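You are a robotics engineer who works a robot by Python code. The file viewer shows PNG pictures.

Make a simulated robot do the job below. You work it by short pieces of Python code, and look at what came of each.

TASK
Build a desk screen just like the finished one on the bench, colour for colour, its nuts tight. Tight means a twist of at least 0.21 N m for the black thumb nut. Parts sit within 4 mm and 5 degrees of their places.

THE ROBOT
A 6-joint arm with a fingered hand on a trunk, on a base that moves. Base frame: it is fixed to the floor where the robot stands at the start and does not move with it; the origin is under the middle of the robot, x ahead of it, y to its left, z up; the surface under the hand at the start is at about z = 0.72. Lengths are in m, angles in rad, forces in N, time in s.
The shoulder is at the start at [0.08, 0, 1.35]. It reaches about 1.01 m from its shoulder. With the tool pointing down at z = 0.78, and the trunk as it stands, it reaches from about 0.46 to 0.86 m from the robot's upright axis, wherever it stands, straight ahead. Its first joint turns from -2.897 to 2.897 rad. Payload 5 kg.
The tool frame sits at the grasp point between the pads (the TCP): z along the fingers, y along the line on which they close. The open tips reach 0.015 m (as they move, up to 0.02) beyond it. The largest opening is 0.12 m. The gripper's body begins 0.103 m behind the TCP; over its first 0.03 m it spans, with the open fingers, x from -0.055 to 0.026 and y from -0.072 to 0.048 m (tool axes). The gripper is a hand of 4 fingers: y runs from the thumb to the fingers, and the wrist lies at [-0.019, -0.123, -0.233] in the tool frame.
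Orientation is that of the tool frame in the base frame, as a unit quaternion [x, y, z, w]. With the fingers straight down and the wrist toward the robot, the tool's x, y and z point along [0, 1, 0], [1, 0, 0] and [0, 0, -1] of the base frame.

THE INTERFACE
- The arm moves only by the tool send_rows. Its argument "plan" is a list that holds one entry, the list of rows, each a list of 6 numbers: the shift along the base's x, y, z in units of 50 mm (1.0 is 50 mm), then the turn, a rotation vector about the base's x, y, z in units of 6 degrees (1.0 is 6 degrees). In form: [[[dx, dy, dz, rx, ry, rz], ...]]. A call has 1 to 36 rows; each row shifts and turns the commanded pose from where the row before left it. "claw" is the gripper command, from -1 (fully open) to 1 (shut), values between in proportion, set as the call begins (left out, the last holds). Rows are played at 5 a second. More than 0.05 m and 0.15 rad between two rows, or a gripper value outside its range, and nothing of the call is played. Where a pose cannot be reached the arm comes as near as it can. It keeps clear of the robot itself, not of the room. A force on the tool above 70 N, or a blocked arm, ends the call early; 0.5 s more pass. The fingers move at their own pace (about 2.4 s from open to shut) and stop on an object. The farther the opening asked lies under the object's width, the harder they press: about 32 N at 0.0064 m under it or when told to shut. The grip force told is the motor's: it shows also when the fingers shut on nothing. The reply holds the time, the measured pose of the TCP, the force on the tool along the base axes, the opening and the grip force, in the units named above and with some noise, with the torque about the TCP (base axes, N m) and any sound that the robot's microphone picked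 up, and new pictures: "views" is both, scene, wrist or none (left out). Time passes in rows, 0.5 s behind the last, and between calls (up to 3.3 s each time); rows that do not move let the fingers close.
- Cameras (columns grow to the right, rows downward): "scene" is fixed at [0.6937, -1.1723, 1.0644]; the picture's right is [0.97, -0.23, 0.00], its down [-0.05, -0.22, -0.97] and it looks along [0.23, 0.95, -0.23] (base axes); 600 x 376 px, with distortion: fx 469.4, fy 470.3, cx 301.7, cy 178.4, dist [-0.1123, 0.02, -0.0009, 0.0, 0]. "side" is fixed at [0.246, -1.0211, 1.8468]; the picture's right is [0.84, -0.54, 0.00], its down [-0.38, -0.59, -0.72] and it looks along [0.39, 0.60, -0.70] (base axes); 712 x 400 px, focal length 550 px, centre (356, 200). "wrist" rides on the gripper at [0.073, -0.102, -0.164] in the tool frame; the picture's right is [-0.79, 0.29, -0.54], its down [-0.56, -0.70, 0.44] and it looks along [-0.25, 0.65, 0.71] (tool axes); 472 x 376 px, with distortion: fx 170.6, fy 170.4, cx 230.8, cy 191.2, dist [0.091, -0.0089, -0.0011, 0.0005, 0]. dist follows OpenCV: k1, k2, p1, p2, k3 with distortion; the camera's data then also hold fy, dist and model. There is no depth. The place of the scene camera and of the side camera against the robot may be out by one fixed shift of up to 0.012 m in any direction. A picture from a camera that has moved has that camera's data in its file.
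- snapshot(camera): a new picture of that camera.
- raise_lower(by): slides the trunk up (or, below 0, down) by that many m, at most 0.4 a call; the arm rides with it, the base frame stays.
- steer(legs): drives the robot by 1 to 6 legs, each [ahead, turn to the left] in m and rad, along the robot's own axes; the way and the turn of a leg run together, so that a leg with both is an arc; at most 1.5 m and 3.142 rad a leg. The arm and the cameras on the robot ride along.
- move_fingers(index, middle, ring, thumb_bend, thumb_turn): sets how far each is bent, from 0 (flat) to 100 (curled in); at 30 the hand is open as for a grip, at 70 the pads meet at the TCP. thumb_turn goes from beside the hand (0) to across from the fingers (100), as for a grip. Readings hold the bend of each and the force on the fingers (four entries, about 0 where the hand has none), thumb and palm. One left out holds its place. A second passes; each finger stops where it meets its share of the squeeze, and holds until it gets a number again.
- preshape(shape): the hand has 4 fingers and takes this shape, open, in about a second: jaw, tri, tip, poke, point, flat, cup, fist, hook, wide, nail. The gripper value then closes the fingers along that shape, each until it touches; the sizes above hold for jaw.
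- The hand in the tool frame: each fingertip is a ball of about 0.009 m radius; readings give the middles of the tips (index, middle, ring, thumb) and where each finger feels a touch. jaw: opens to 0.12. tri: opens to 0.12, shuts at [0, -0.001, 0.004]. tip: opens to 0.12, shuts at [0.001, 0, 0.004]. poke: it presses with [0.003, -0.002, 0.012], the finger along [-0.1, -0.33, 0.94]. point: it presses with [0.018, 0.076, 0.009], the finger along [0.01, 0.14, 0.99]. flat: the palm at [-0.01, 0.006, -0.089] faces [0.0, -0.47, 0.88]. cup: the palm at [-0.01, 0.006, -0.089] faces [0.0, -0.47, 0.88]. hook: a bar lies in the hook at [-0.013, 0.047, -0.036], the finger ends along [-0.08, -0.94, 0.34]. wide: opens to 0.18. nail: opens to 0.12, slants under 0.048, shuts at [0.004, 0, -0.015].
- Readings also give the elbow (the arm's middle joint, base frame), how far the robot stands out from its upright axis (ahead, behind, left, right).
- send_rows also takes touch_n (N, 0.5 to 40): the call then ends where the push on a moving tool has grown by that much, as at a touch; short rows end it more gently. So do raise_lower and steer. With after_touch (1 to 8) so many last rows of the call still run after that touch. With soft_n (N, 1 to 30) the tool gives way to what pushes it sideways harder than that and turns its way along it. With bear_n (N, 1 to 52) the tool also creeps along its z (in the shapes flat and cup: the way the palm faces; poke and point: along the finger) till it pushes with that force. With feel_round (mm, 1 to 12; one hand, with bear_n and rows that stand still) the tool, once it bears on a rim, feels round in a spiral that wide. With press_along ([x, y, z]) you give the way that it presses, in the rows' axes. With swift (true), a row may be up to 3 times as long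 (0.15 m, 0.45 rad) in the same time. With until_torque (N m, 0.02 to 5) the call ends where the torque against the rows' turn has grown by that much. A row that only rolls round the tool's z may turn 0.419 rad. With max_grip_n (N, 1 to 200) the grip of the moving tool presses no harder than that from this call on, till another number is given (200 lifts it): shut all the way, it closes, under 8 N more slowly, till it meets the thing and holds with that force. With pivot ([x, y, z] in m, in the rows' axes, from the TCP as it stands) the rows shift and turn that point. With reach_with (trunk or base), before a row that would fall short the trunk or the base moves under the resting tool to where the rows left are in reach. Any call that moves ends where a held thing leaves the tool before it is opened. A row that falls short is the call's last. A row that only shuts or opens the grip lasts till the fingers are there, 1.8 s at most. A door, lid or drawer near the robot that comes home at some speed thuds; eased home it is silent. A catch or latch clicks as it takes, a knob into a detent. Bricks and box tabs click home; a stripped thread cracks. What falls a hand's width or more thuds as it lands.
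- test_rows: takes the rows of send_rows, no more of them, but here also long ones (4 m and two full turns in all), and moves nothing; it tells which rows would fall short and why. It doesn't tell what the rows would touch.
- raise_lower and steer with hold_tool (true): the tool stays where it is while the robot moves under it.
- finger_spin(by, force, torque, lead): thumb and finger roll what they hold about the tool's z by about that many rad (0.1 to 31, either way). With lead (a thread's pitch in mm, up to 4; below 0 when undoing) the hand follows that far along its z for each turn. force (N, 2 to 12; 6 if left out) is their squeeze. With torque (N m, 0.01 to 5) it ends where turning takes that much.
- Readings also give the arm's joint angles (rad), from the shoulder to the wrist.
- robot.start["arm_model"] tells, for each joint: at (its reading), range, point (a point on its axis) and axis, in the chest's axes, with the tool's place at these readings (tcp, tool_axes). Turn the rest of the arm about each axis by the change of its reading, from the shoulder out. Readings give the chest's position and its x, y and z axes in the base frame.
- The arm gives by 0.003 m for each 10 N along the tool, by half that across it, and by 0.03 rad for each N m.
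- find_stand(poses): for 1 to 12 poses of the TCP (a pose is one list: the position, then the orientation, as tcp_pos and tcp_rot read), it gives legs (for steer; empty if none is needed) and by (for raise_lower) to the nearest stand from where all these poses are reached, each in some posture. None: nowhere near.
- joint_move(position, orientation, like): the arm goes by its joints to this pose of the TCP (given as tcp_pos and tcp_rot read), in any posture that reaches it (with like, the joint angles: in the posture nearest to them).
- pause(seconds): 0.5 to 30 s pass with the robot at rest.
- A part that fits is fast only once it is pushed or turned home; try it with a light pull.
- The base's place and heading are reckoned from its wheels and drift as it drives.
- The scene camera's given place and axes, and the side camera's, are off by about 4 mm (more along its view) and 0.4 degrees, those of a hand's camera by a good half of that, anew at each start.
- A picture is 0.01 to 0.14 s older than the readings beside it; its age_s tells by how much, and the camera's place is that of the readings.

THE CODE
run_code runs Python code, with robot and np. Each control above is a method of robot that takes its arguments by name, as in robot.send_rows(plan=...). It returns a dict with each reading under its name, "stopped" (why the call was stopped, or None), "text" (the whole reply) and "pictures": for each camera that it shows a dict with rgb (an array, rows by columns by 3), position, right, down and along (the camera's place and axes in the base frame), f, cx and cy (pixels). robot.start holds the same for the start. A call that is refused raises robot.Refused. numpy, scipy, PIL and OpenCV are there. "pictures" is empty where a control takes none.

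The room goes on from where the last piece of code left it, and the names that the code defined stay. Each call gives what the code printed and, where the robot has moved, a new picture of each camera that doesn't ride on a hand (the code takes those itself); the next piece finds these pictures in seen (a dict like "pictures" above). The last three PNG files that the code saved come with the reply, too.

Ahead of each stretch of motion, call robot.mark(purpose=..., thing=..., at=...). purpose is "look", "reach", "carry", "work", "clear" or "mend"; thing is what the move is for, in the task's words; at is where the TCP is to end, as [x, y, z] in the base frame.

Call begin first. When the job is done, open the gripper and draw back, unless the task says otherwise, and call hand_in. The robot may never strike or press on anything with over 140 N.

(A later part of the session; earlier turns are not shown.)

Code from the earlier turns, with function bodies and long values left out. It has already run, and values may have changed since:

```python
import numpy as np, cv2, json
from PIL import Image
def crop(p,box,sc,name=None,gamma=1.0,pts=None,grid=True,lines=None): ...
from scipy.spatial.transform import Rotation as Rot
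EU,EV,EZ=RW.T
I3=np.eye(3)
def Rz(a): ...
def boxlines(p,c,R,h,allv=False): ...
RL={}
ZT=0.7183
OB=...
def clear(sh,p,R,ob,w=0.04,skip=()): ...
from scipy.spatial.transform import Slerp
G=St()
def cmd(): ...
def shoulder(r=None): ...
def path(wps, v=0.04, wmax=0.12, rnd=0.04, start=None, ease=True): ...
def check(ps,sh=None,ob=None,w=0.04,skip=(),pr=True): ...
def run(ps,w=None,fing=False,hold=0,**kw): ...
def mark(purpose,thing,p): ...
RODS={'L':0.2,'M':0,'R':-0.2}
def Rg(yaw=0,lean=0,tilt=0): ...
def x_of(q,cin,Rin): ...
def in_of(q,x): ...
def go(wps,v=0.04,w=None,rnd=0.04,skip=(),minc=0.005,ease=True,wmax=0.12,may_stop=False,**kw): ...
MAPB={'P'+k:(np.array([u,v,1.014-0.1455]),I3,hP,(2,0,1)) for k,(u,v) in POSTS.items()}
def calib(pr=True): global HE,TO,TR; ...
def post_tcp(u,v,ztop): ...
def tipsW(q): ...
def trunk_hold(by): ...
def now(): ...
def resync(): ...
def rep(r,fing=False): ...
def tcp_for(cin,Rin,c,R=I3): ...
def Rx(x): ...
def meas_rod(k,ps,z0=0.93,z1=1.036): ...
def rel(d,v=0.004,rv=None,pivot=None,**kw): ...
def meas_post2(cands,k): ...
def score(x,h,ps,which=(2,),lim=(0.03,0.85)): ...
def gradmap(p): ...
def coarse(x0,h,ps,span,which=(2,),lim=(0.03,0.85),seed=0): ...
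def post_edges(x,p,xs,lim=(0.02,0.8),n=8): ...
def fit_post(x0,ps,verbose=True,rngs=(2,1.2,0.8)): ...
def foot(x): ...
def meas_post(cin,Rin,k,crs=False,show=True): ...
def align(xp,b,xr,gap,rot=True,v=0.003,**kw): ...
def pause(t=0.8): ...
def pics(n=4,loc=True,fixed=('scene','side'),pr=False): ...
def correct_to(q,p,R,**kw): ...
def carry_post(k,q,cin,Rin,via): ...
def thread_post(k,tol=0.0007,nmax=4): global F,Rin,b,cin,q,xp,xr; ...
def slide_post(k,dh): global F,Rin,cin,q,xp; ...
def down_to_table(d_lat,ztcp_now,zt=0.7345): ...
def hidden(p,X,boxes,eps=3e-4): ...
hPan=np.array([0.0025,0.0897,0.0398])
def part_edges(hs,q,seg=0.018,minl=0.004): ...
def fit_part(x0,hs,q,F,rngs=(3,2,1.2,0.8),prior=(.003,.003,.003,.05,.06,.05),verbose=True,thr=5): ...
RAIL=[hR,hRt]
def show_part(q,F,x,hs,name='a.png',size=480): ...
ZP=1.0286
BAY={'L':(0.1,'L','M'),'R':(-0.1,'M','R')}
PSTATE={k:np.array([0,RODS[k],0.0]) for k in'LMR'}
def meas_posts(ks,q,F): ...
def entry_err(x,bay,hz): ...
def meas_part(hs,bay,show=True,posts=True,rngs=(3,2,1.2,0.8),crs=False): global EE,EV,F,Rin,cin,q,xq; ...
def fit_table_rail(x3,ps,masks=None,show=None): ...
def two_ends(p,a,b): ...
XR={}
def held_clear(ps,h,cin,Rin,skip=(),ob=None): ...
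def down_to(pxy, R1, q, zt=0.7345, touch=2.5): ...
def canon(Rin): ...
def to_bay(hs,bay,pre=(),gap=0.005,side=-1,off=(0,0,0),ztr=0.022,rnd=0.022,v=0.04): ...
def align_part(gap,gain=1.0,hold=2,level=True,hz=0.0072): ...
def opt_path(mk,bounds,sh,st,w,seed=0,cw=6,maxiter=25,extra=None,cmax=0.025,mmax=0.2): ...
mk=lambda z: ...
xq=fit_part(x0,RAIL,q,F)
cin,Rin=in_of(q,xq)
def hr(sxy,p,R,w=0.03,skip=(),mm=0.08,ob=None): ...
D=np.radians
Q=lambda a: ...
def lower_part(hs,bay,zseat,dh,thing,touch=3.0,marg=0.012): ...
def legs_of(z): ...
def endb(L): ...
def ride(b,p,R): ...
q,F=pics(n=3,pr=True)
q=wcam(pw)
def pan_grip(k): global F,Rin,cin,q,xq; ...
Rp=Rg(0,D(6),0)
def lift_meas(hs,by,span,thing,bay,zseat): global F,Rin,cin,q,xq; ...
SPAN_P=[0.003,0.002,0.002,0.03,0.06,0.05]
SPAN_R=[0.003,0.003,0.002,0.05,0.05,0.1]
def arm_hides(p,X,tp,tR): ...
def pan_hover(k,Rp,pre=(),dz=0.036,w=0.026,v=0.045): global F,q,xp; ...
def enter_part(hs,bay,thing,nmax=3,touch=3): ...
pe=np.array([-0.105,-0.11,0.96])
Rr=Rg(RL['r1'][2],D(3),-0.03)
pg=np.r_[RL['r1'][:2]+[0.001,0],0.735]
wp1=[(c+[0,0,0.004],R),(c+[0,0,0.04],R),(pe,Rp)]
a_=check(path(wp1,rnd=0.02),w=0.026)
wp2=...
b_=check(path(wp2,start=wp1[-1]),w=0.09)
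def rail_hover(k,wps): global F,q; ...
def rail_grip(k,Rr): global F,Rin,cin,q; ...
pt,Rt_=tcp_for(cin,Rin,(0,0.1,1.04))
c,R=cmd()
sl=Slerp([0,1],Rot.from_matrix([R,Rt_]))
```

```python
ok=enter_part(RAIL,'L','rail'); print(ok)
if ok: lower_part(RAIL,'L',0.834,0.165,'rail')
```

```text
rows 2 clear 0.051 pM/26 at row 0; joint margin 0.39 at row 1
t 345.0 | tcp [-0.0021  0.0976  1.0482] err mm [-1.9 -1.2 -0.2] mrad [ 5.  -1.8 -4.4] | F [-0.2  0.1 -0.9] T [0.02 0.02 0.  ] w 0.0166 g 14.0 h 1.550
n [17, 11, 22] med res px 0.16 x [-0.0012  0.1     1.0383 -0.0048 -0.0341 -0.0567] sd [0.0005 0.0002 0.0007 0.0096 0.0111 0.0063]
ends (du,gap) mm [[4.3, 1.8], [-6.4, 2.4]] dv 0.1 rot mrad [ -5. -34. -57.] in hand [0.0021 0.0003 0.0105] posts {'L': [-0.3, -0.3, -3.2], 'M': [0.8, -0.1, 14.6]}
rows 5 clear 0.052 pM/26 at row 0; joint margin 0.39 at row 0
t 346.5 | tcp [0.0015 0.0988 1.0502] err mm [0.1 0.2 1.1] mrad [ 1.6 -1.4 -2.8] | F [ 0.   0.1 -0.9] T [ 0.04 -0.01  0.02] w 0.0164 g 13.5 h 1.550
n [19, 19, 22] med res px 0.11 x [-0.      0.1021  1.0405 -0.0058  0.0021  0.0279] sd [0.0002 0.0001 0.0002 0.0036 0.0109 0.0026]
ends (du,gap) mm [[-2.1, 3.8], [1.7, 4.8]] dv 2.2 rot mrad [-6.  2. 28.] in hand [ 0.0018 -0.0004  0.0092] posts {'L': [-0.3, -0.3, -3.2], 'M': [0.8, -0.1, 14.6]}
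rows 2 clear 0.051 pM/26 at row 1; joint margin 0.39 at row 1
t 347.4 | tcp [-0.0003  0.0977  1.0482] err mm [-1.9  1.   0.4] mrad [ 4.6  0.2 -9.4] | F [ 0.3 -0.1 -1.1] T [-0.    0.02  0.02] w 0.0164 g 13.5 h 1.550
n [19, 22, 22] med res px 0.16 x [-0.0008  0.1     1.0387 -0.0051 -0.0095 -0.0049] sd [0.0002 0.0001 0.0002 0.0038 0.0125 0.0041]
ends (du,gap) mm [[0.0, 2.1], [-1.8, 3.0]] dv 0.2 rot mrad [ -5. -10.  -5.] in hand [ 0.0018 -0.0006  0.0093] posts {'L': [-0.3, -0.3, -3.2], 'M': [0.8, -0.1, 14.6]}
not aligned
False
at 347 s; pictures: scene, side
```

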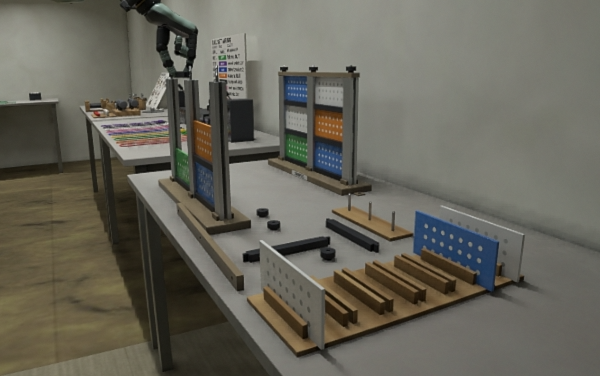

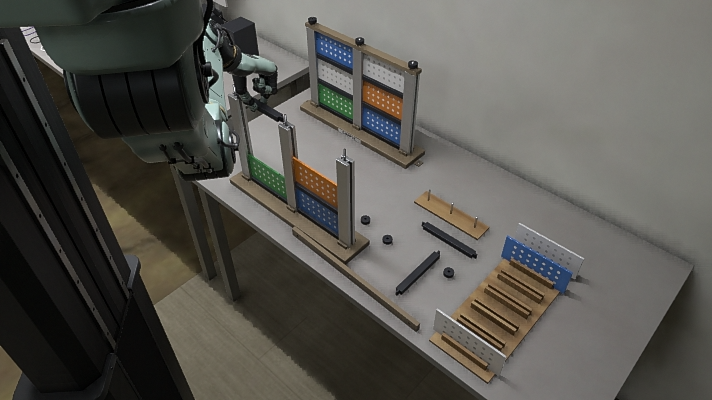

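```python
def meas_part(hs,bay,show=True,posts=True,rngs=(3,2,1.2,0.8),crs=False):
    global q,F,xq,cin,Rin,EE,EV
    q,F=pics(n=5); x0=x_of(q,cin,Rin); high=x0[2]-hs[0][2]>ZP-0.012
    if not crs:
        xq=fit_part(x0,hs,q,F,rngs=rngs); crs=high and np.abs(xq[3:]-x0[3:])[[0,2]].max()>0.014
    if crs:
        x1,_=coarse(x0,hs[0],[q]+list(F.values()),[0.003,0.002,0.002,0.05,0.03,0.08],which=(0,1,2),lim=(0.05,0.95))
        xq=fit_part(x1,hs,q,F,rngs=(2,1.5,1.2,0.8))
    cin,Rin=in_of(q,xq)
    if posts: meas_posts(BAY[bay][1:],q,F)
    EE,EV=entry_err(xq,bay,hs[0][2])
    print('ends (du,gap) mm',np.round(EE*1e3,1).tolist(),'dv %.1f'%(EV*1e3),'rot mrad',np.round(xq[3:]*1e3),'in hand',cin,'posts',{k:np.round((PSTATE[k]-[0,RODS[k],0])*1e3,1).tolist() for k in BAY[bay][1:]})
    if show: show_part(q,F,xq,hs,size=400)
def dive(hs,bay,touch=3):
    c,R=cmd(); e=np.array([-EE[:,0].mean(),-EV,0])*0.8; g=EE[:,1].max(); g0=max(EE[:,1].min()-0.0015,0)
    dyaw=(EE[0,0]-EE[1,0])/0.172; R1=Rz(0.75*dyaw if abs(dyaw)>0.005 else 0)@R
    r=run([(c+e+[0,0,-g0*0.6],R1),(c+e+[0,0,-g0],R1)]+[(c+e+[0,0,-z],R1) for z in np.linspace(g0+0.001,g+0.004,4)],hold=1,touch_n=touch)
    meas_part(hs,bay,posts=False)
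    return EE[:,1].max()<-0.0015
def enter_part(hs,bay,thing,nmax=3,touch=3):
    for i in range(nmax+1):
        du=EE[:,0].mean(); dy=abs(EE[0,0]-EE[1,0]); dl=abs(EE[0,1]-EE[1,1]); k=1 if i==0 else 1.3
        if abs(du)<0.0014*k and dy<0.0017*k and abs(EV)<0.0016*k and dl<0.003 and abs(xq[4])<(0.05 if hs[0][2]<0.01 else 0.022): break
        if i==nmax: print('not aligned'); return False
        align_part(0.0025,0.9,hz=hs[0][2])
        meas_part(hs,bay,show=False,posts=False)
    return dive(hs,bay,touch)
ok=dive(RAIL,'L'); print(ok)
if ok: lower_part(RAIL,'L',0.834,0.165,'rail')
```

```text
t 349.0 | tcp [0.0019 0.0977 1.0407] err mm [-0.4  1.2 -0.2] mrad [ 4.2 -0.9 -9.1] | F [-0.1 -0.6  0.4] T [ 0.01 -0.03 -0.05] w 0.0164 g 13.8 h 1.550
n [18, 19, 19] med res px 0.11 x [ 0.0007  0.0991  1.0309 -0.0006  0.0092  0.0121] sd [0.0002 0.0001 0.0002 0.0038 0.0112 0.0029]
ends (du,gap) mm [[-0.1, -5.3], [1.1, -5.2]] dv -0.7 rot mrad [-1.  9. 12.] in hand [ 0.0014 -0.0002  0.0097] posts {'L': [-0.3, -0.3, -3.2], 'M': [0.8, -0.1, 14.6]}
True
clear 0.024637646017691323 margin 0.3582877848533368 arm part 0.012323557651365984
rows 3 clear 0.041 pM/26 at row 2; joint margin 0.37 at row 2
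t 350.1 | tcp [-0.0001  0.0971  1.0267] err mm [-2.1  0.1 -1.9] mrad [ 3.8  0.8 -8.6] | F [-0.3 -0.  -0.3] T [ 0.01 -0.01 -0.06] w 0.0164 g 14.2 h 1.550
t 352.5 | tcp [-0.0001  0.0958  0.8633] err mm [-2.1 -1.2 -0.2] mrad [ 2.7 -0.2 -8.7] | F [-0.8  0.6 -0.8] T [ 0.02 -0.01 -0.04] w 0.0164 g 13.9 h 1.387
n [14, 13, 12] med res px 0.19 x [-0.0016  0.0983  0.8555 -0.0255 -0.006  -0.0128] sd [0.0003 0.0002 0.0004 0.0054 0.0162 0.0045]
ends (du,gap) mm [[-0.1, -182.8], [-3.3, -178.5]] dv -1.7 rot mrad [-26.  -6. -13.] in hand [ 0.0013 -0.0015  0.0078] posts {'L': [-0.3, -0.3, -3.2], 'M': [0.8, -0.1, 14.6]}
t 354.1 | tcp [0.0021 0.0979 0.8489] err mm [0. 0. 0.] mrad [0. 0. 0.] | F [-1.7  0.5 -0. ] T [-0.02  0.02 -0.04] w 0.0167 g 14.5 h 1.387
   ff [12.4, 0.0, 0.0, 0.0, 13.0, 0.0] tips [[0.0024, 0.0152, 0.0057], [-0.0116, -0.0031, -0.0691], [-0.034, -0.0053, -0.0772], [-0.0002, -0.0173, 0.0037]]
   >> touch: [[0.0018, 0.0089, 0.0039], -, -, [-0.0003, -0.0108, 0.0036]]
   >> stopped in row 5: the force on the tool changed by as much as was asked; the commanded pose now lies on the row's line, as far along as the tool got
n [14, 12, 12] med res px 0.12 x [ 0.0009  0.0994  0.8411 -0.0243 -0.0014 -0.0094] sd [0.0003 0.0002 0.0004 0.0066 0.011  0.0061]
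ends (du,gap) mm [[2.0, -197.1], [-0.5, -193.0]] dv -0.6 rot mrad [-24.  -1.  -9.] in hand [ 0.0011 -0.0006  0.0089] posts {'L': [-0.3, -0.3, -3.2], 'M': [0.8, -0.1, 14.6]}
bottom 0.8335449816973286 seat 0.834
at 354 s; pictures: scene, side, a.png
```

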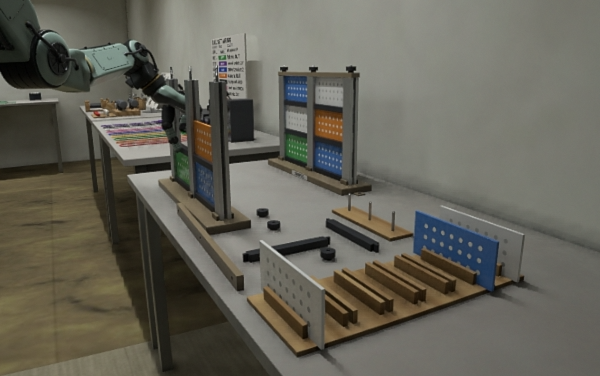

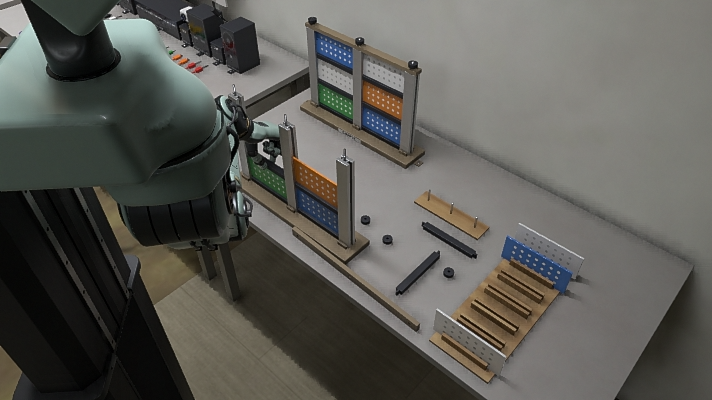

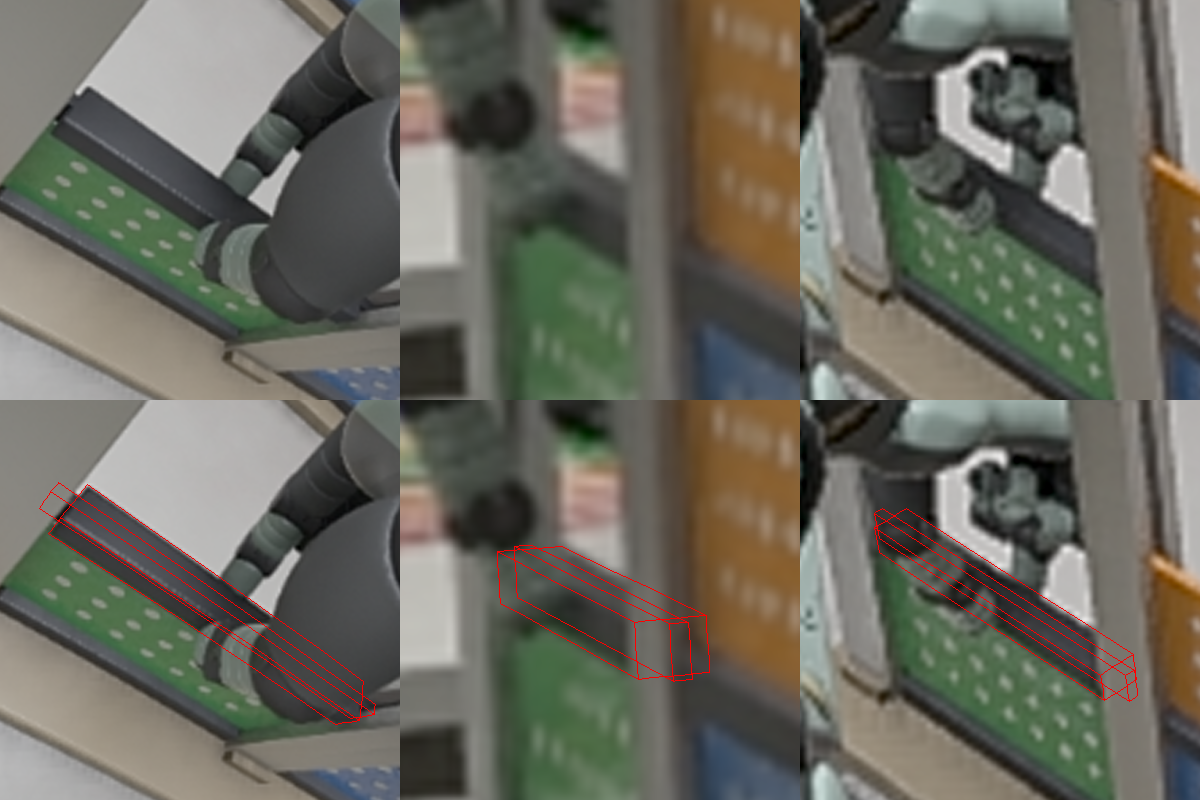

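```python
MAPB['rL1']=(np.array([0,0.1,0.8413]),I3,RAIL[0],()); OB['panL']=((0,0.1,0.793),(0.01,0.09,0.056))
c,R=cmd(); Rr=Rg(RL['r2'][2],D(4),-0.03); pg=np.r_[RL['r2'][:2]+[0.0005,0],0.735]; pe=np.array([-0.10,0.10,0.895])
wp=[(c+[0,0,0.004],R),(c+[0,0,0.044],R),(pe,R),(np.array([-0.105,-0.26,0.87]),Rg(0.1,D(4),0)),(np.array([-0.06,-0.37,0.83]),Rg(0.5,D(4),0)),(np.array([0.04,-0.40,0.79]),Rg(1.3,D(4),-0.03)),(pg+[0,0,0.025],Rr)]
b_=check(path(wp,v=0.045,rnd=0.025),w=0.036); assert b_[0]>0.012 and b_[1]>0.05
mark('clear','rail',pe)
run([],w=0.036,hold=2)
mark('reach','rail',pg)
def rail_hover(k,wps,v=0.045,rnd=0.025):
    global q,F
    go(wps,w=0.036,max_grip_n=14,fing=True,v=v,rnd=rnd)
    q,F=pics(n=4,pr=True); MAPB.pop(k)
    x0=np.array([RL[k][0],RL[k][1],ZT+0.0076,0,0,RL[k][2]])
    XR[k]=fit_part(x0,RAIL,q,F,prior=(.002,.002,.0005,.003,.003,.02)); show_part(q,F,XR[k],RAIL,'a.png',size=400); print(q['tp'],tipsW(q))
rail_hover('r2',wp)
```

```text
rows 26 clear 0.023 pM/25 at row 4; joint margin 0.31 at row 25
t 355.9 | tcp [0.0023 0.098  0.8486] err mm [ 0.2  0.1 -0.3] mrad [-0.2  0.2  1.2] | F [-0.1  0.   0.3] T [0.02 0.01 0.  ] w 0.0365 g 0.0 h 1.387
rows 26 clear 0.023 pM/25 at row 4; joint margin 0.31 at row 25
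t 361.4 | tcp [ 0.0595 -0.4001  0.7611] err mm [ 2.1 -0.4  1.1] mrad [ 6.9 -1.3  0.2] | F [ 0.1  0.2 -0.7] T [ 0.01 -0.03 -0.  ] w 0.0364 g 0.0 h 1.387
   ff [0.0, 0.0, 0.1, 0.0, 0.0, 0.0] tips [[0.0013, 0.0268, 0.0044], [-0.0117, -0.0056, -0.0564], [-0.0333, -0.0083, -0.0647], [0.0009, -0.028, 0.0033]]
loc: dots 80 edges 42 shift mm [-1.4  0.2 -0.1] rot mrad [ 1.3 -0.7 -0.5] sd [0.3 0.2 0.3 0.5 0.7 0.5] med 0.28
n [21, 23, 0] med res px 0.09 x [ 0.0579 -0.3991  0.7257 -0.0006  0.0005  1.5718] sd [0.0001 0.0002 0.0002 0.0027 0.0027 0.003 ]
[ 0.0583 -0.3998  0.7612] [[ 0.0571 -0.3729  0.7578]
 [ 0.0659 -0.4075  0.8181]
 [ 0.0869 -0.4105  0.8278]
 [ 0.0578 -0.4277  0.7568]]
at 361 s; pictures: scene, side, a.png
```

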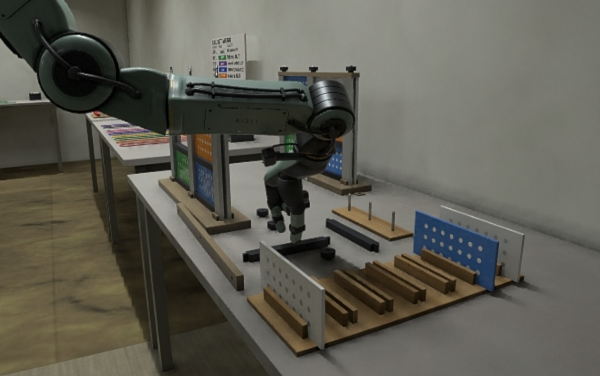

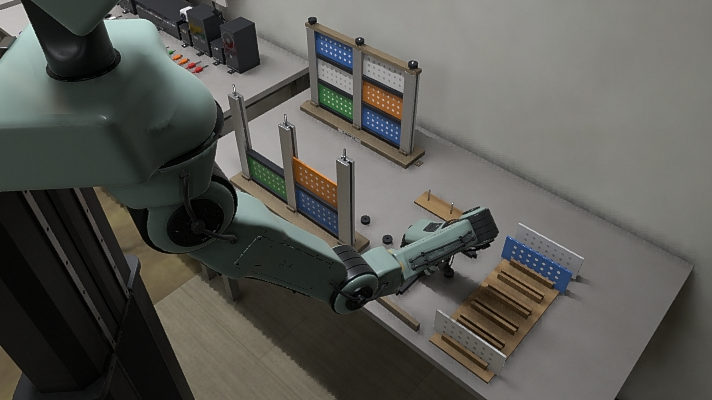

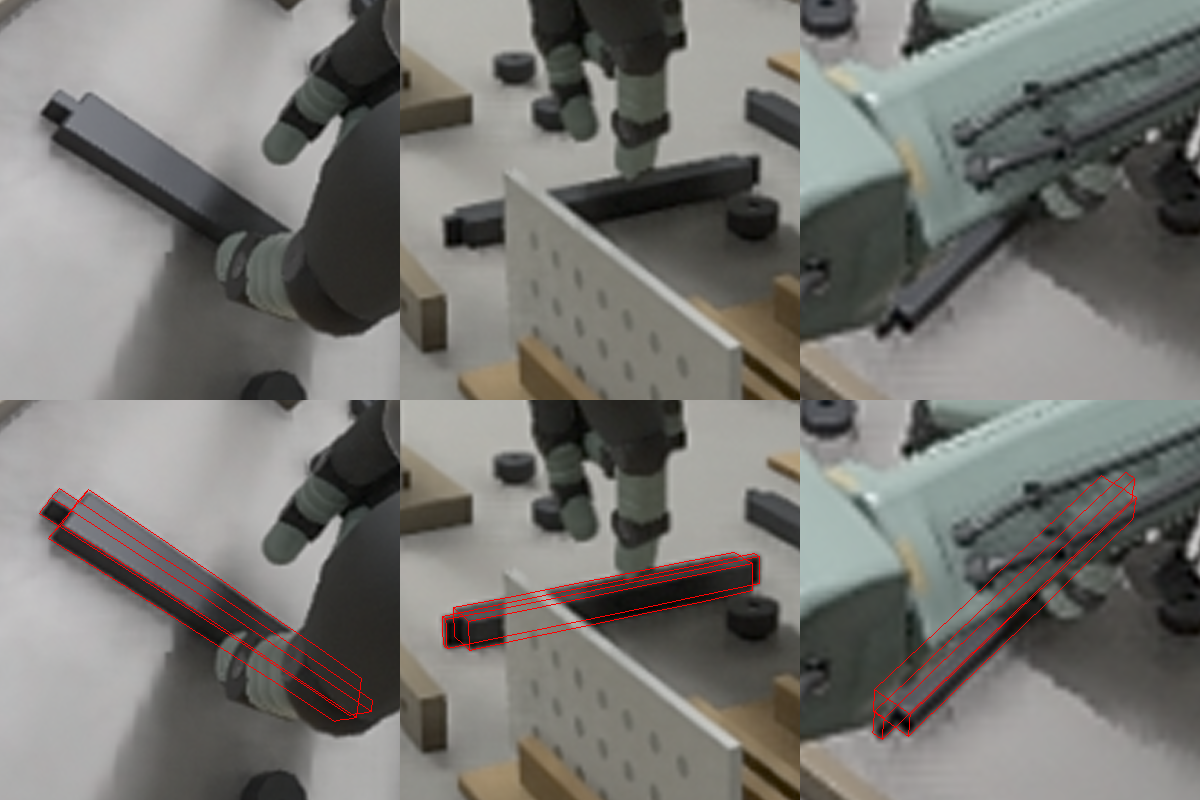

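```python
rail_grip('r2',Rg(XR['r2'][5],D(4),-0.03))
lift_meas(RAIL,0.164,SPAN_R,'rail','R',0.9295)
assert np.abs(cin-[0,0,0.0095]).max()<0.004
pt,Rt_=tcp_for(cin,Rin,(0,0.1,1.04)); c,R=cmd(); sl=Slerp([0,1],Rot.from_matrix([R,Rt_]))
to_bay(RAIL,'R',pre=[((0.055,-0.39,0.99),sl(0.45).as_matrix()),((0.035,-0.32,None),sl(0.9).as_matrix()),((0.012,-0.2,None),None)],side=-1,off=(0,-0.001,0),v=0.045)
```

```text
t 364.2 | tcp [ 0.0603 -0.3989  0.7349] err mm [0. 0. 0.] mrad [0. 0. 0.] | F [-0.5  0.2  0.9] T [-0.02 -0.    0.02] w 0.0365 g 0.0 h 1.387
   ff [0.0, 0.0, 0.0, 0.0, 0.6, 0.1] tips [[0.0013, 0.0268, 0.0044], [-0.0117, -0.0056, -0.0564], [-0.0333, -0.0083, -0.0647], [0.0009, -0.028, 0.0033]]
   >> touch: [-, -, -, [0.0049, -0.0322, 0.0153]]
   >> stopped in row 11: the force on the tool changed by as much as was asked; the commanded pose now lies on the row's line, as far along as the tool got
n [19] med res px 0.09 x [ 0.0605 -0.3982  0.7251 -0.0007  0.0006  1.5749] sd [0.0002 0.0007 0.0013 0.003  0.003  0.004 ]
[0.0005 0.0003 0.0098] [ 0.0603 -0.3989  0.7349]
t 366.3 | tcp [ 0.0604 -0.3988  0.7349] err mm [0.1 0.  0. ] mrad [ 1.1 -0.1 -0.1] | F [-0.1 -0.2  0.5] T [-0.01  0.   -0.  ] w 0.013 g 14.1 h 1.387
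   ff [13.0, 0.0, 0.1, 0.1, 13.2, 0.1] tips [[0.0022, 0.0131, 0.006], [-0.0114, -0.0051, -0.0666], [-0.0329, -0.0068, -0.0747], [0.0008, -0.0202, 0.0029]]
   >> touch: [[0.0021, 0.0071, 0.0048], -, -, [-0.0004, -0.0134, 0.0039]]
n [19] med res px 0.08 x [ 0.0603 -0.4003  0.7249 -0.0121  0.0038  1.6258] sd [0.0002 0.0005 0.0009 0.0179 0.0101 0.0093]
[ 0.0008 -0.0018  0.0099] [-3.0741 -0.0373  1.5174]
t 368.9 | tcp [ 0.0596 -0.3989  0.8992] err mm [-0.8 -0.   0.4] mrad [-0.3  1.1 -1. ] | F [-0.9 -0.1 -0.4] T [-0.01  0.02  0.03] w 0.0125 g 13.4 h 1.551
loc: dots 29 edges 58 shift mm [-1.7 -0.8  1.6] rot mrad [-2.8  3.7 -0.5] sd [0.3 0.3 0.4 0.7 0.7 0.4] med 0.45
n [20, 26, 15] med res px 0.11 x [ 0.0567 -0.401   0.8892 -0.0066  0.0214  1.5924] sd [0.0002 0.0002 0.0002 0.0073 0.0082 0.0038]
[ 0.0013 -0.0011  0.011 ] [[0.0022, 0.0131, 0.006], [-0.0109, -0.003, -0.0699], [-0.0325, -0.0047, -0.0789], [0.0013, -0.0198, 0.0033]] [13.2, 0.1, 0.0, 0.0, 13.2, 0.0]
held (0.0152, 'rodR', 17) [[0.005, -0.144, 1.1], [0.001, -0.109, 1.092], [0.001, -0.103, 1.065], [0.001, -0.102, 1.052]]
rows 20 clear 0.054 rodR/26 at row 19; joint margin 0.29 at row 0
t 373.3 | tcp [-0.0025 -0.1024  1.0523] err mm [-3.1 -0.8  0. ] mrad [5.5 8.3 3.5] | F [ 0.9  0.4 -0.8] T [-0.01 -0.04  0.02] w 0.0131 g 14.5 h 1.550
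   ff [13.7, 0.0, 0.0, 0.1, 13.9, 0.0] tips [[0.0022, 0.0131, 0.006], [-0.0109, -0.003, -0.0699], [-0.0325, -0.0047, -0.0789], [0.0013, -0.0198, 0.0033]]
   >> touch: [[0.0017, 0.0064, 0.0049], -, -, [0.001, -0.0131, 0.004]]
n [18, 22, 27] med res px 0.19 x [-0.005  -0.1     1.0427  0.0014 -0.0203  0.0094] sd [0.0002 0.0002 0.0002 0.0029 0.0116 0.0027]
ends (du,gap) mm [[-6.6, 6.6], [-4.4, 6.4]] dv 0.5 rot mrad [  1. -20.   9.] in hand [ 0.0012 -0.0022  0.0098] posts {'M': [0.9, -0.3, 4.1], 'R': [0.4, -0.8, 4.1]}
at 373 s; pictures: scene, side, a.png
```

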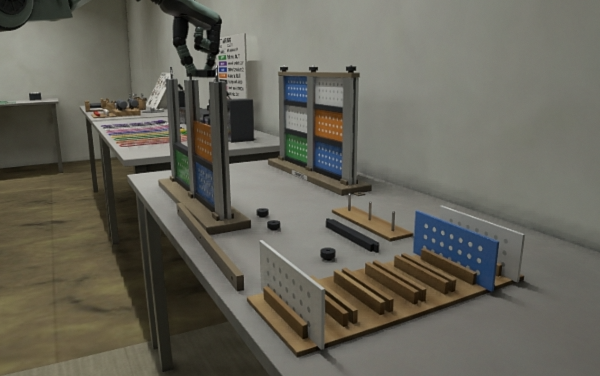

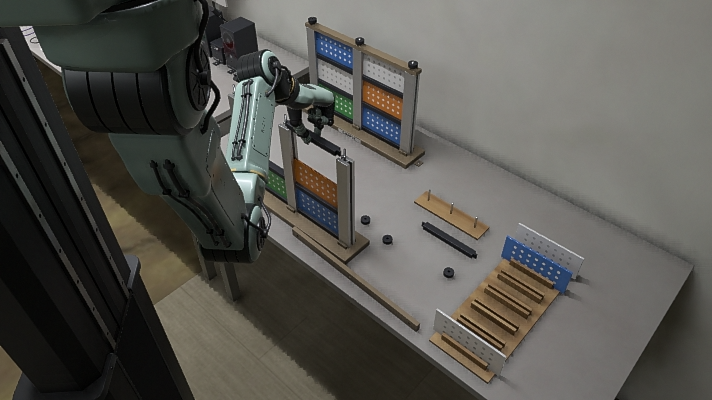

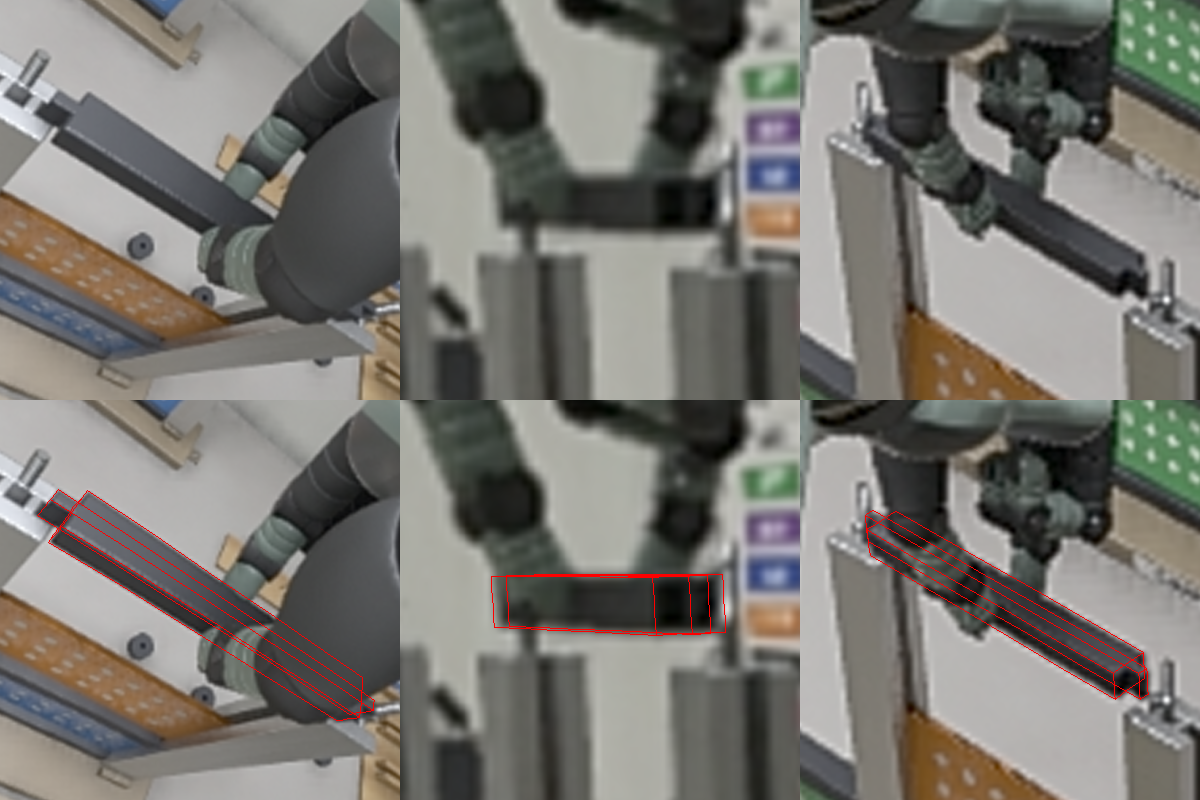

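```python
ok=enter_part(RAIL,'R','rail'); print(ok)
if ok: lower_part(RAIL,'R',0.9297,0.068,'rail')
```

```text
rows 3 clear 0.052 pR/26 at row 2; joint margin 0.50 at row 0
t 374.4 | tcp [ 0.0018 -0.102   1.0471] err mm [-3.7 -0.  -1.3] mrad [5.8 9.7 7.5] | F [ 0.6 -0.  -0. ] T [-0.01  0.01  0.03] w 0.0131 g 14.0 h 1.550
n [19, 24, 29] med res px 0.2 x [ 0.0005 -0.1001  1.0377  0.0028 -0.027   0.0039] sd [0.0002 0.0002 0.0003 0.0055 0.0112 0.0045]
ends (du,gap) mm [[-0.6, 1.7], [0.6, 1.2]] dv 0.5 rot mrad [  3. -27.   4.] in hand [ 0.0013 -0.0021  0.0098] posts {'M': [0.9, -0.3, 4.1], 'R': [0.4, -0.8, 4.1]}
t 376.0 | tcp [ 0.0038 -0.1035  1.0435] err mm [-1.7 -1.1  0.8] mrad [-0.2  1.3  4.3] | F [ 0.4 -0.4  0.4] T [-0.01  0.02  0.01] w 0.0131 g 13.8 h 1.550
n [19, 20, 24] med res px 0.15 x [ 0.0008 -0.1009  1.0331 -0.0001 -0.0326 -0.0053] sd [0.0002 0.0001 0.0002 0.0042 0.0103 0.0029]
ends (du,gap) mm [[0.6, -3.1], [0.2, -3.1]] dv -0.4 rot mrad [ -0. -33.  -5.] in hand [ 0.0014 -0.0019  0.0102] posts {'M': [0.9, -0.3, 4.1], 'R': [0.4, -0.8, 4.1]}
True
clear 0.03156225542275358 margin 0.5234162505635824 arm part 0.015792719672731947
rows 3 clear 0.040 pR/26 at row 2; joint margin 0.53 at row 0
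t 376.9 | tcp [ 0.0038 -0.1026  1.0267] err mm [-1.5 -0.4 -0.2] mrad [0.8 2.2 2.9] | F [-0.8  0.4 -1. ] T [ 0.01 -0.    0.  ] w 0.0131 g 14.2 h 1.550
t 378.3 | tcp [ 0.0038 -0.1034  0.9597] err mm [-1.5 -1.2  0.8] mrad [1.2 1.4 3. ] | F [ 0.4  1.  -0.2] T [0.02 0.   0.01] w 0.0131 g 14.1 h 1.482
n [15, 13, 14] med res px 0.2 x [ 0.0004 -0.0997  0.9532  0.0336 -0.0498  0.0214] sd [0.0003 0.0001 0.0004 0.006  0.0124 0.0059]
ends (du,gap) mm [[-2.0, -80.1], [2.3, -85.8]] dv 1.1 rot mrad [ 34. -50.  21.] in hand [ 0.0015 -0.0034  0.0077] posts {'M': [0.9, -0.3, 4.1], 'R': [0.4, -0.8, 4.1]}
t 379.9 | tcp [ 0.0029 -0.1024  0.9466] err mm [0. 0. 0.] mrad [0. 0. 0.] | F [ 0.   2.4 -0.1] T [-0.    0.03  0.05] w 0.0137 g 13.7 h 1.483
   ff [14.1, 0.0, 0.0, 0.0, 13.8, 0.1] tips [[0.003, 0.0148, 0.0051], [-0.0109, -0.003, -0.0699], [-0.0325, -0.0047, -0.0789], [0.0013, -0.0194, 0.0032]]
   >> touch: [[0.0014, 0.0084, 0.0056], -, -, [0.0006, -0.0119, 0.0035]]
   >> stopped in row 6: the force on the tool changed by as much as was asked; the commanded pose now lies on the row's line, as far along as the tool got
n [16, 12, 14] med res px 0.12 x [-0.001  -0.1008  0.9396  0.0282 -0.0395  0.0142] sd [0.0003 0.0002 0.0003 0.0045 0.0118 0.0051]
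ends (du,gap) mm [[-2.9, -94.2], [0.2, -99.0]] dv 0.0 rot mrad [ 28. -40.  14.] in hand [ 0.0009 -0.003   0.0071] posts {'M': [0.9, -0.3, 4.1], 'R': [0.4, -0.8, 4.1]}
bottom 0.9320078514642485 seat 0.9297
at 380 s; pictures: scene, side, a.png
```

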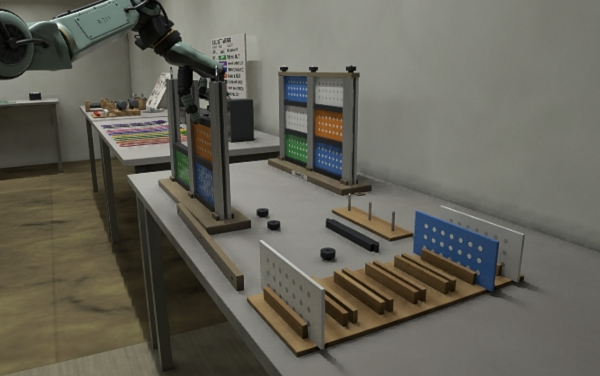

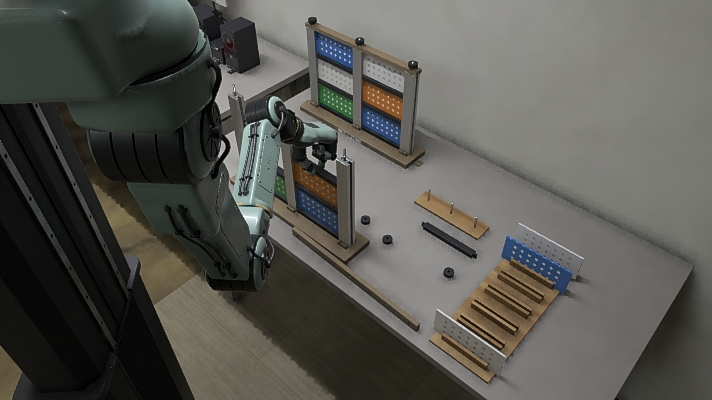

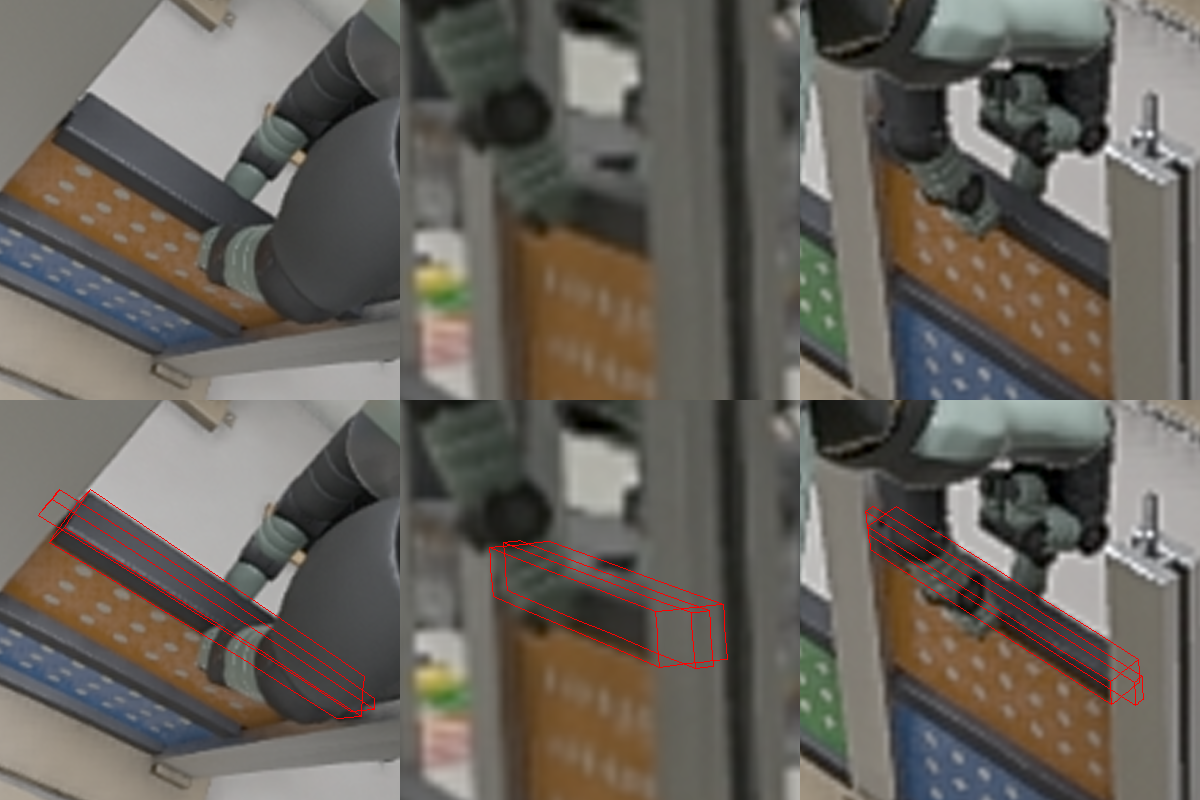

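```python
MAPB['rR2']=(np.array([0,-0.1,0.9373]),I3,RAIL[0],()); OB['panR']=((0,-0.1,0.841),(0.01,0.09,0.104))
c,R=cmd(); pe=np.array([-0.11,-0.11,0.99]); sh=shoulder()
wp1=[(c+[0,0,0.004],R),(c+[0,0,0.042],R),(pe,Rp)]
pre=[(np.array([-0.11,-0.27,0.94]),Rp),(np.array([-0.056,-0.59,0.875]),Rp)]
a_=check(path(wp1,rnd=0.02),w=0.036); b_=check(path(pre+[(np.array([-0.0517,-0.6165,0.829]),Rp)],start=wp1[-1],v=0.045,rnd=0.025),w=0.09); print(clear(sh,pe,Rp,OB,0.12))
assert min(a_[0],b_[0])>0.012 and min(a_[1],b_[1])>0.05
mark('clear','rail',pe)
run([],w=0.036,hold=2)
go(wp1,rnd=0.02)
mark('reach','white panel',[-0.0517,-0.6175,0.793])
rep(robot.preshape(shape='tri'))
pan_hover(0,Rp,pre=pre)
L_=sum([boxlines(F['side'],*MAPB[k][:3]) for k in('rR0','rR1','rR2','rL0','rL1')],[])
a=crop(F['side'],(220,100,380,260),5,lines=L_,gamma=0.7); b=crop(F['side'],(220,100,380,260),5,gamma=0.7); Image.fromarray(np.concatenate([np.array(b),np.array(a)],1)).save('b.png')
```

```text
rows 6 clear 0.027 pR/26 at row 2; joint margin 0.32 at row 5
rows 14 clear 0.021 pR/25 at row 1; joint margin 0.34 at row 0
(np.float64(0.029473366691540322), np.float64(0.31776896925132236), 'pR/26')
t 381.9 | tcp [ 0.0037 -0.1038  0.9471] err mm [ 0.8 -1.4  0.6] mrad [-3.  -0.1 -0.4] | F [0.2 0.8 0.3] T [-0.02 -0.02 -0.02] w 0.0361 g 0.1 h 1.483
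rows 6 clear 0.027 pR/26 at row 2; joint margin 0.32 at row 5
t 383.5 | tcp [-0.1084 -0.1137  0.9888] err mm [ 1.6 -3.7 -1.2] mrad [ 3.9 -0.7 -3.2] | F [ 0.4  0.6 -0.3] T [ 0.02  0.02 -0.02] w 0.0358 g 0.0 h 1.483
t 384.4 | tcp [-0.1093 -0.1131  0.99  ] err mm [ 0.7 -3.1  0. ] mrad [ 2.7  2.1 -5. ] | F [-0.2  0.3 -0.5] T [ 0.01  0.01 -0.03] w 0.1168 g 0.1 h 1.483
rows 14 clear 0.035 pR/25 at row 1; joint margin 0.34 at row 0
t 387.6 | tcp [-0.05   -0.616   0.8305] err mm [1.7 0.5 1.5] mrad [-1.4  4.1 -1.4] | F [ 0.6 -0.3  0.1] T [0.02 0.02 0.01] w 0.0262 g 0.1 h 1.483
loc: dots 21 edges 29 shift mm [-0.6  0.2 -0.6] rot mrad [ 0.3 -0.5 -0.2] sd [0.2 0.4 0.7 1.2 1.5 0.7] med 0.43
n [20, 26, 22] med res px 0.09 x [-0.0513 -0.6183  0.7662  0.0002 -0.0061 -0.0003] sd [0.0001 0.0001 0.0002 0.0021 0.0023 0.0012]
[[-0.0287 -0.6058  0.8238]
 [-0.0291 -0.6277  0.8258]
 [-0.0591 -0.6414  0.8983]
 [-0.0735 -0.6161  0.8274]]
at 388 s; pictures: scene, side, a.png, b.png
```

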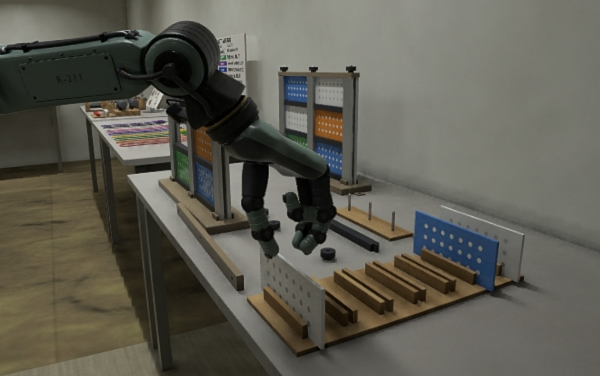

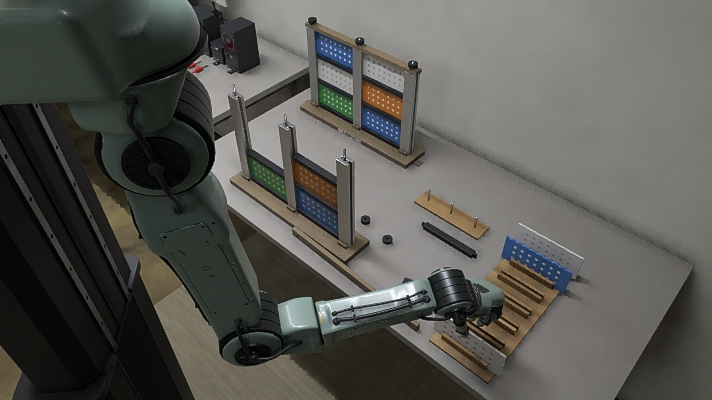

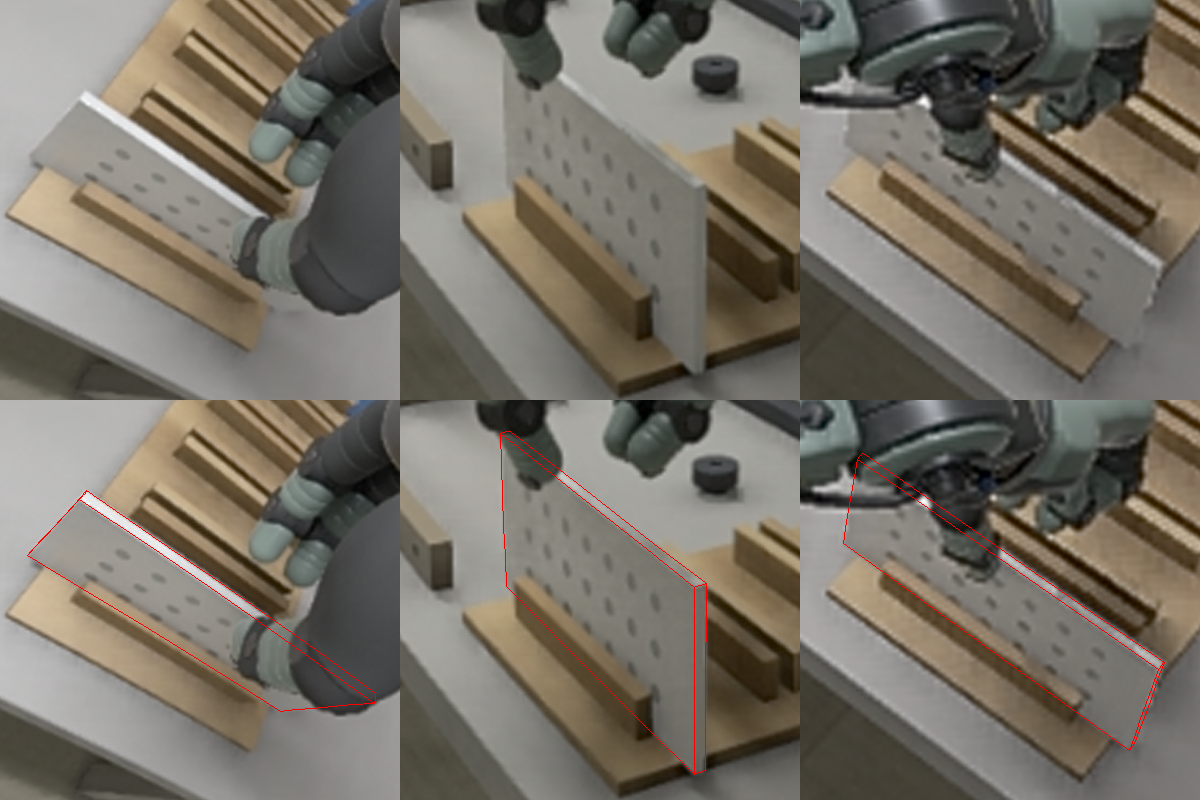

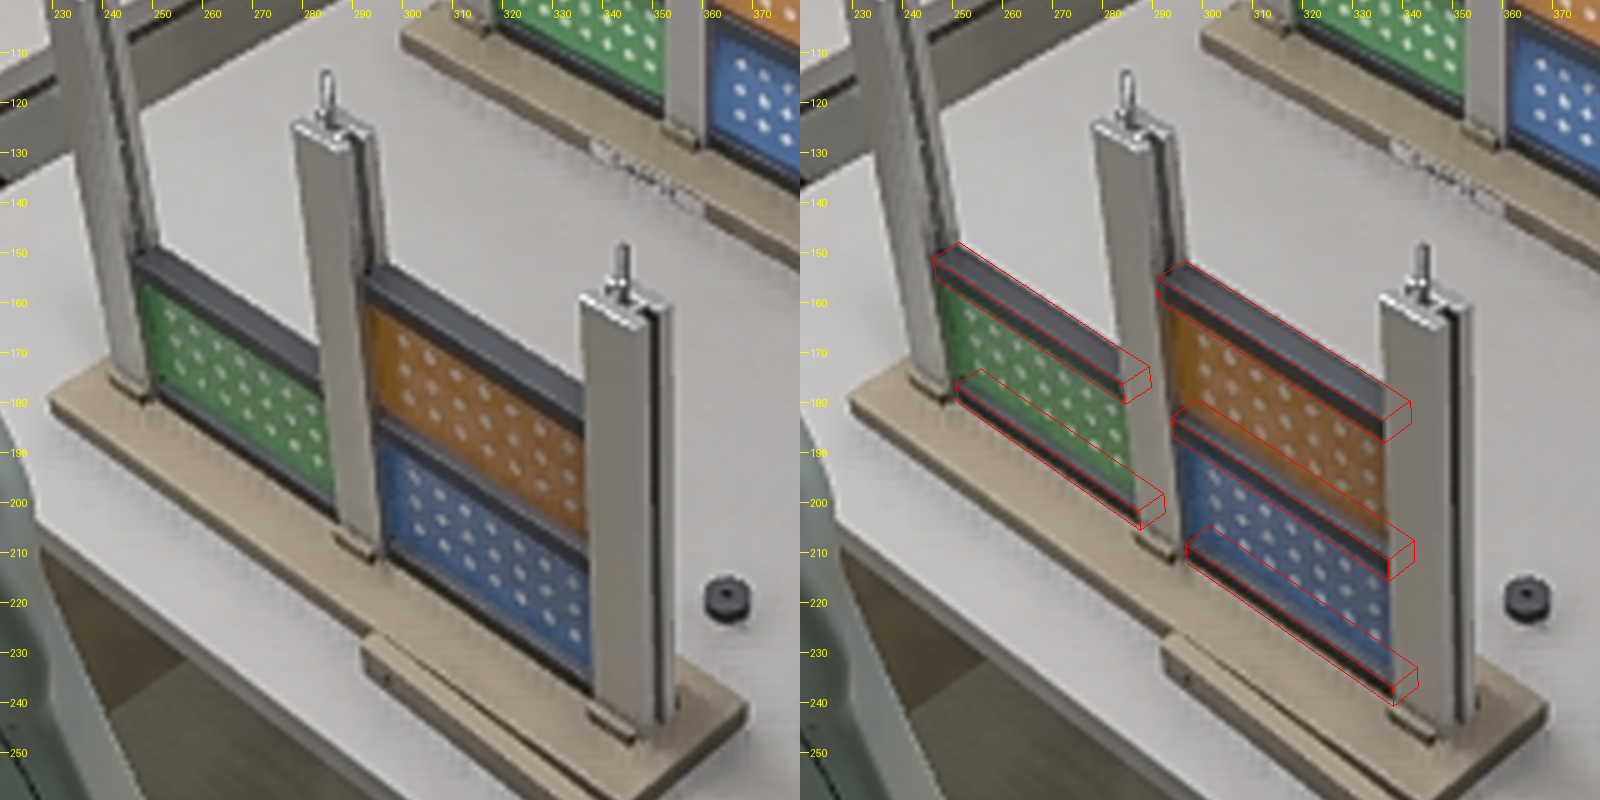

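```python
pan_grip(0)
assert min(G.r['finger forces'][:2])>3
lift_meas([hPan],0.068,SPAN_P,'white panel','L',0.8497)
assert np.abs(cin-[0,-0.0015,0.027]).max()<0.004
to_bay([hPan],'L',pre=[((0.015,-0.37,None),None),((0.01,-0.1,None),None)],side=-1,off=(0,-0.0015,0),v=0.045)
```

```text
[-0.0001 -0.0017 -0.0369]
rows 5 clear 0.117 bar/20 at row 4; joint margin 0.52 at row 4
t 388.8 | tcp [-0.052  -0.6204  0.7911] err mm [-0.1 -2.1 -1. ] mrad [-3.9  4.2 -1. ] | F [ 0.7  0.6 -0.2] T [-0.03 -0.04 -0.01] w 0.0262 g 0.1 h 1.483
t 391.1 | tcp [-0.0518 -0.6204  0.7912] err mm [ 0.  -2.1 -0.9] mrad [-5.1  3.3  0.6] | F [ 0.4 -0.1  0.1] T [-0.04 -0.06  0.08] w 0.0016 g 15.9 h 1.483
   ff [5.5, 9.1, 0.0, 0.0, 13.9, 0.0] tips [[0.011, 0.0067, 0.0046], [-0.0127, 0.007, 0.0045], [-0.0329, -0.0067, -0.0752], [0.0008, -0.0121, 0.0023]]
   >> touch: [[0.0115, 0.0001, 0.0041], [-0.0128, -0.0001, 0.0053], -, [-0.0004, -0.0048, 0.0027]]
loc: dots 14 edges 25 shift mm [-0.2  0.2  2.5] rot mrad [ 1.   2.7 -0.4] sd [0.8 0.9 2.1 1.3 5.1 1.9] med 0.27
n [19, 15, 21] med res px 0.29 x [-0.0547 -0.6188  0.7695  0.0019 -0.0392  0.0052] sd [0.0003 0.0001 0.0005 0.004  0.003  0.0026]
[ 0.0038 -0.0021  0.0236]
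t 392.5 | tcp [-0.0521 -0.6201  0.8591] err mm [-0.3 -1.9 -1. ] mrad [-3.3  3.9 -0.9] | F [-0.   0.3 -1. ] T [-0.    0.03 -0.02] w 0.0012 g 16.1 h 1.551
loc: dots 21 edges 25 shift mm [-0.5  0.   1.3] rot mrad [1.  0.8 0.3] sd [0.7 1.  1.1 1.5 2.7 1.7] med 0.31
n [15, 27, 23] med res px 0.09 x [-0.0552 -0.6183  0.8341  0.0175  0.0143 -0.0593] sd [0.0001 0.0001 0.0002 0.0024 0.002  0.0014]
[ 0.0044 -0.0024  0.0258] [[0.011, 0.0067, 0.0046], [-0.0118, 0.0058, 0.0045], [-0.0332, -0.0049, -0.0783], [0.0008, -0.0121, 0.0023]] [6.4, 7.6, 0.0, 0.0, 14.0, 0.0]
Traceback (most recent call last):
  File "code138", line 5, in <module>
    assert np.abs(cin-[0,-0.0015,0.027]).max()<0.004
           ^^^^^^^^^^^^^^^^^^^^^^^^^^^^^^^^^^^^^^^^^
AssertionError
at 393 s; pictures: scene, side, a.png
```

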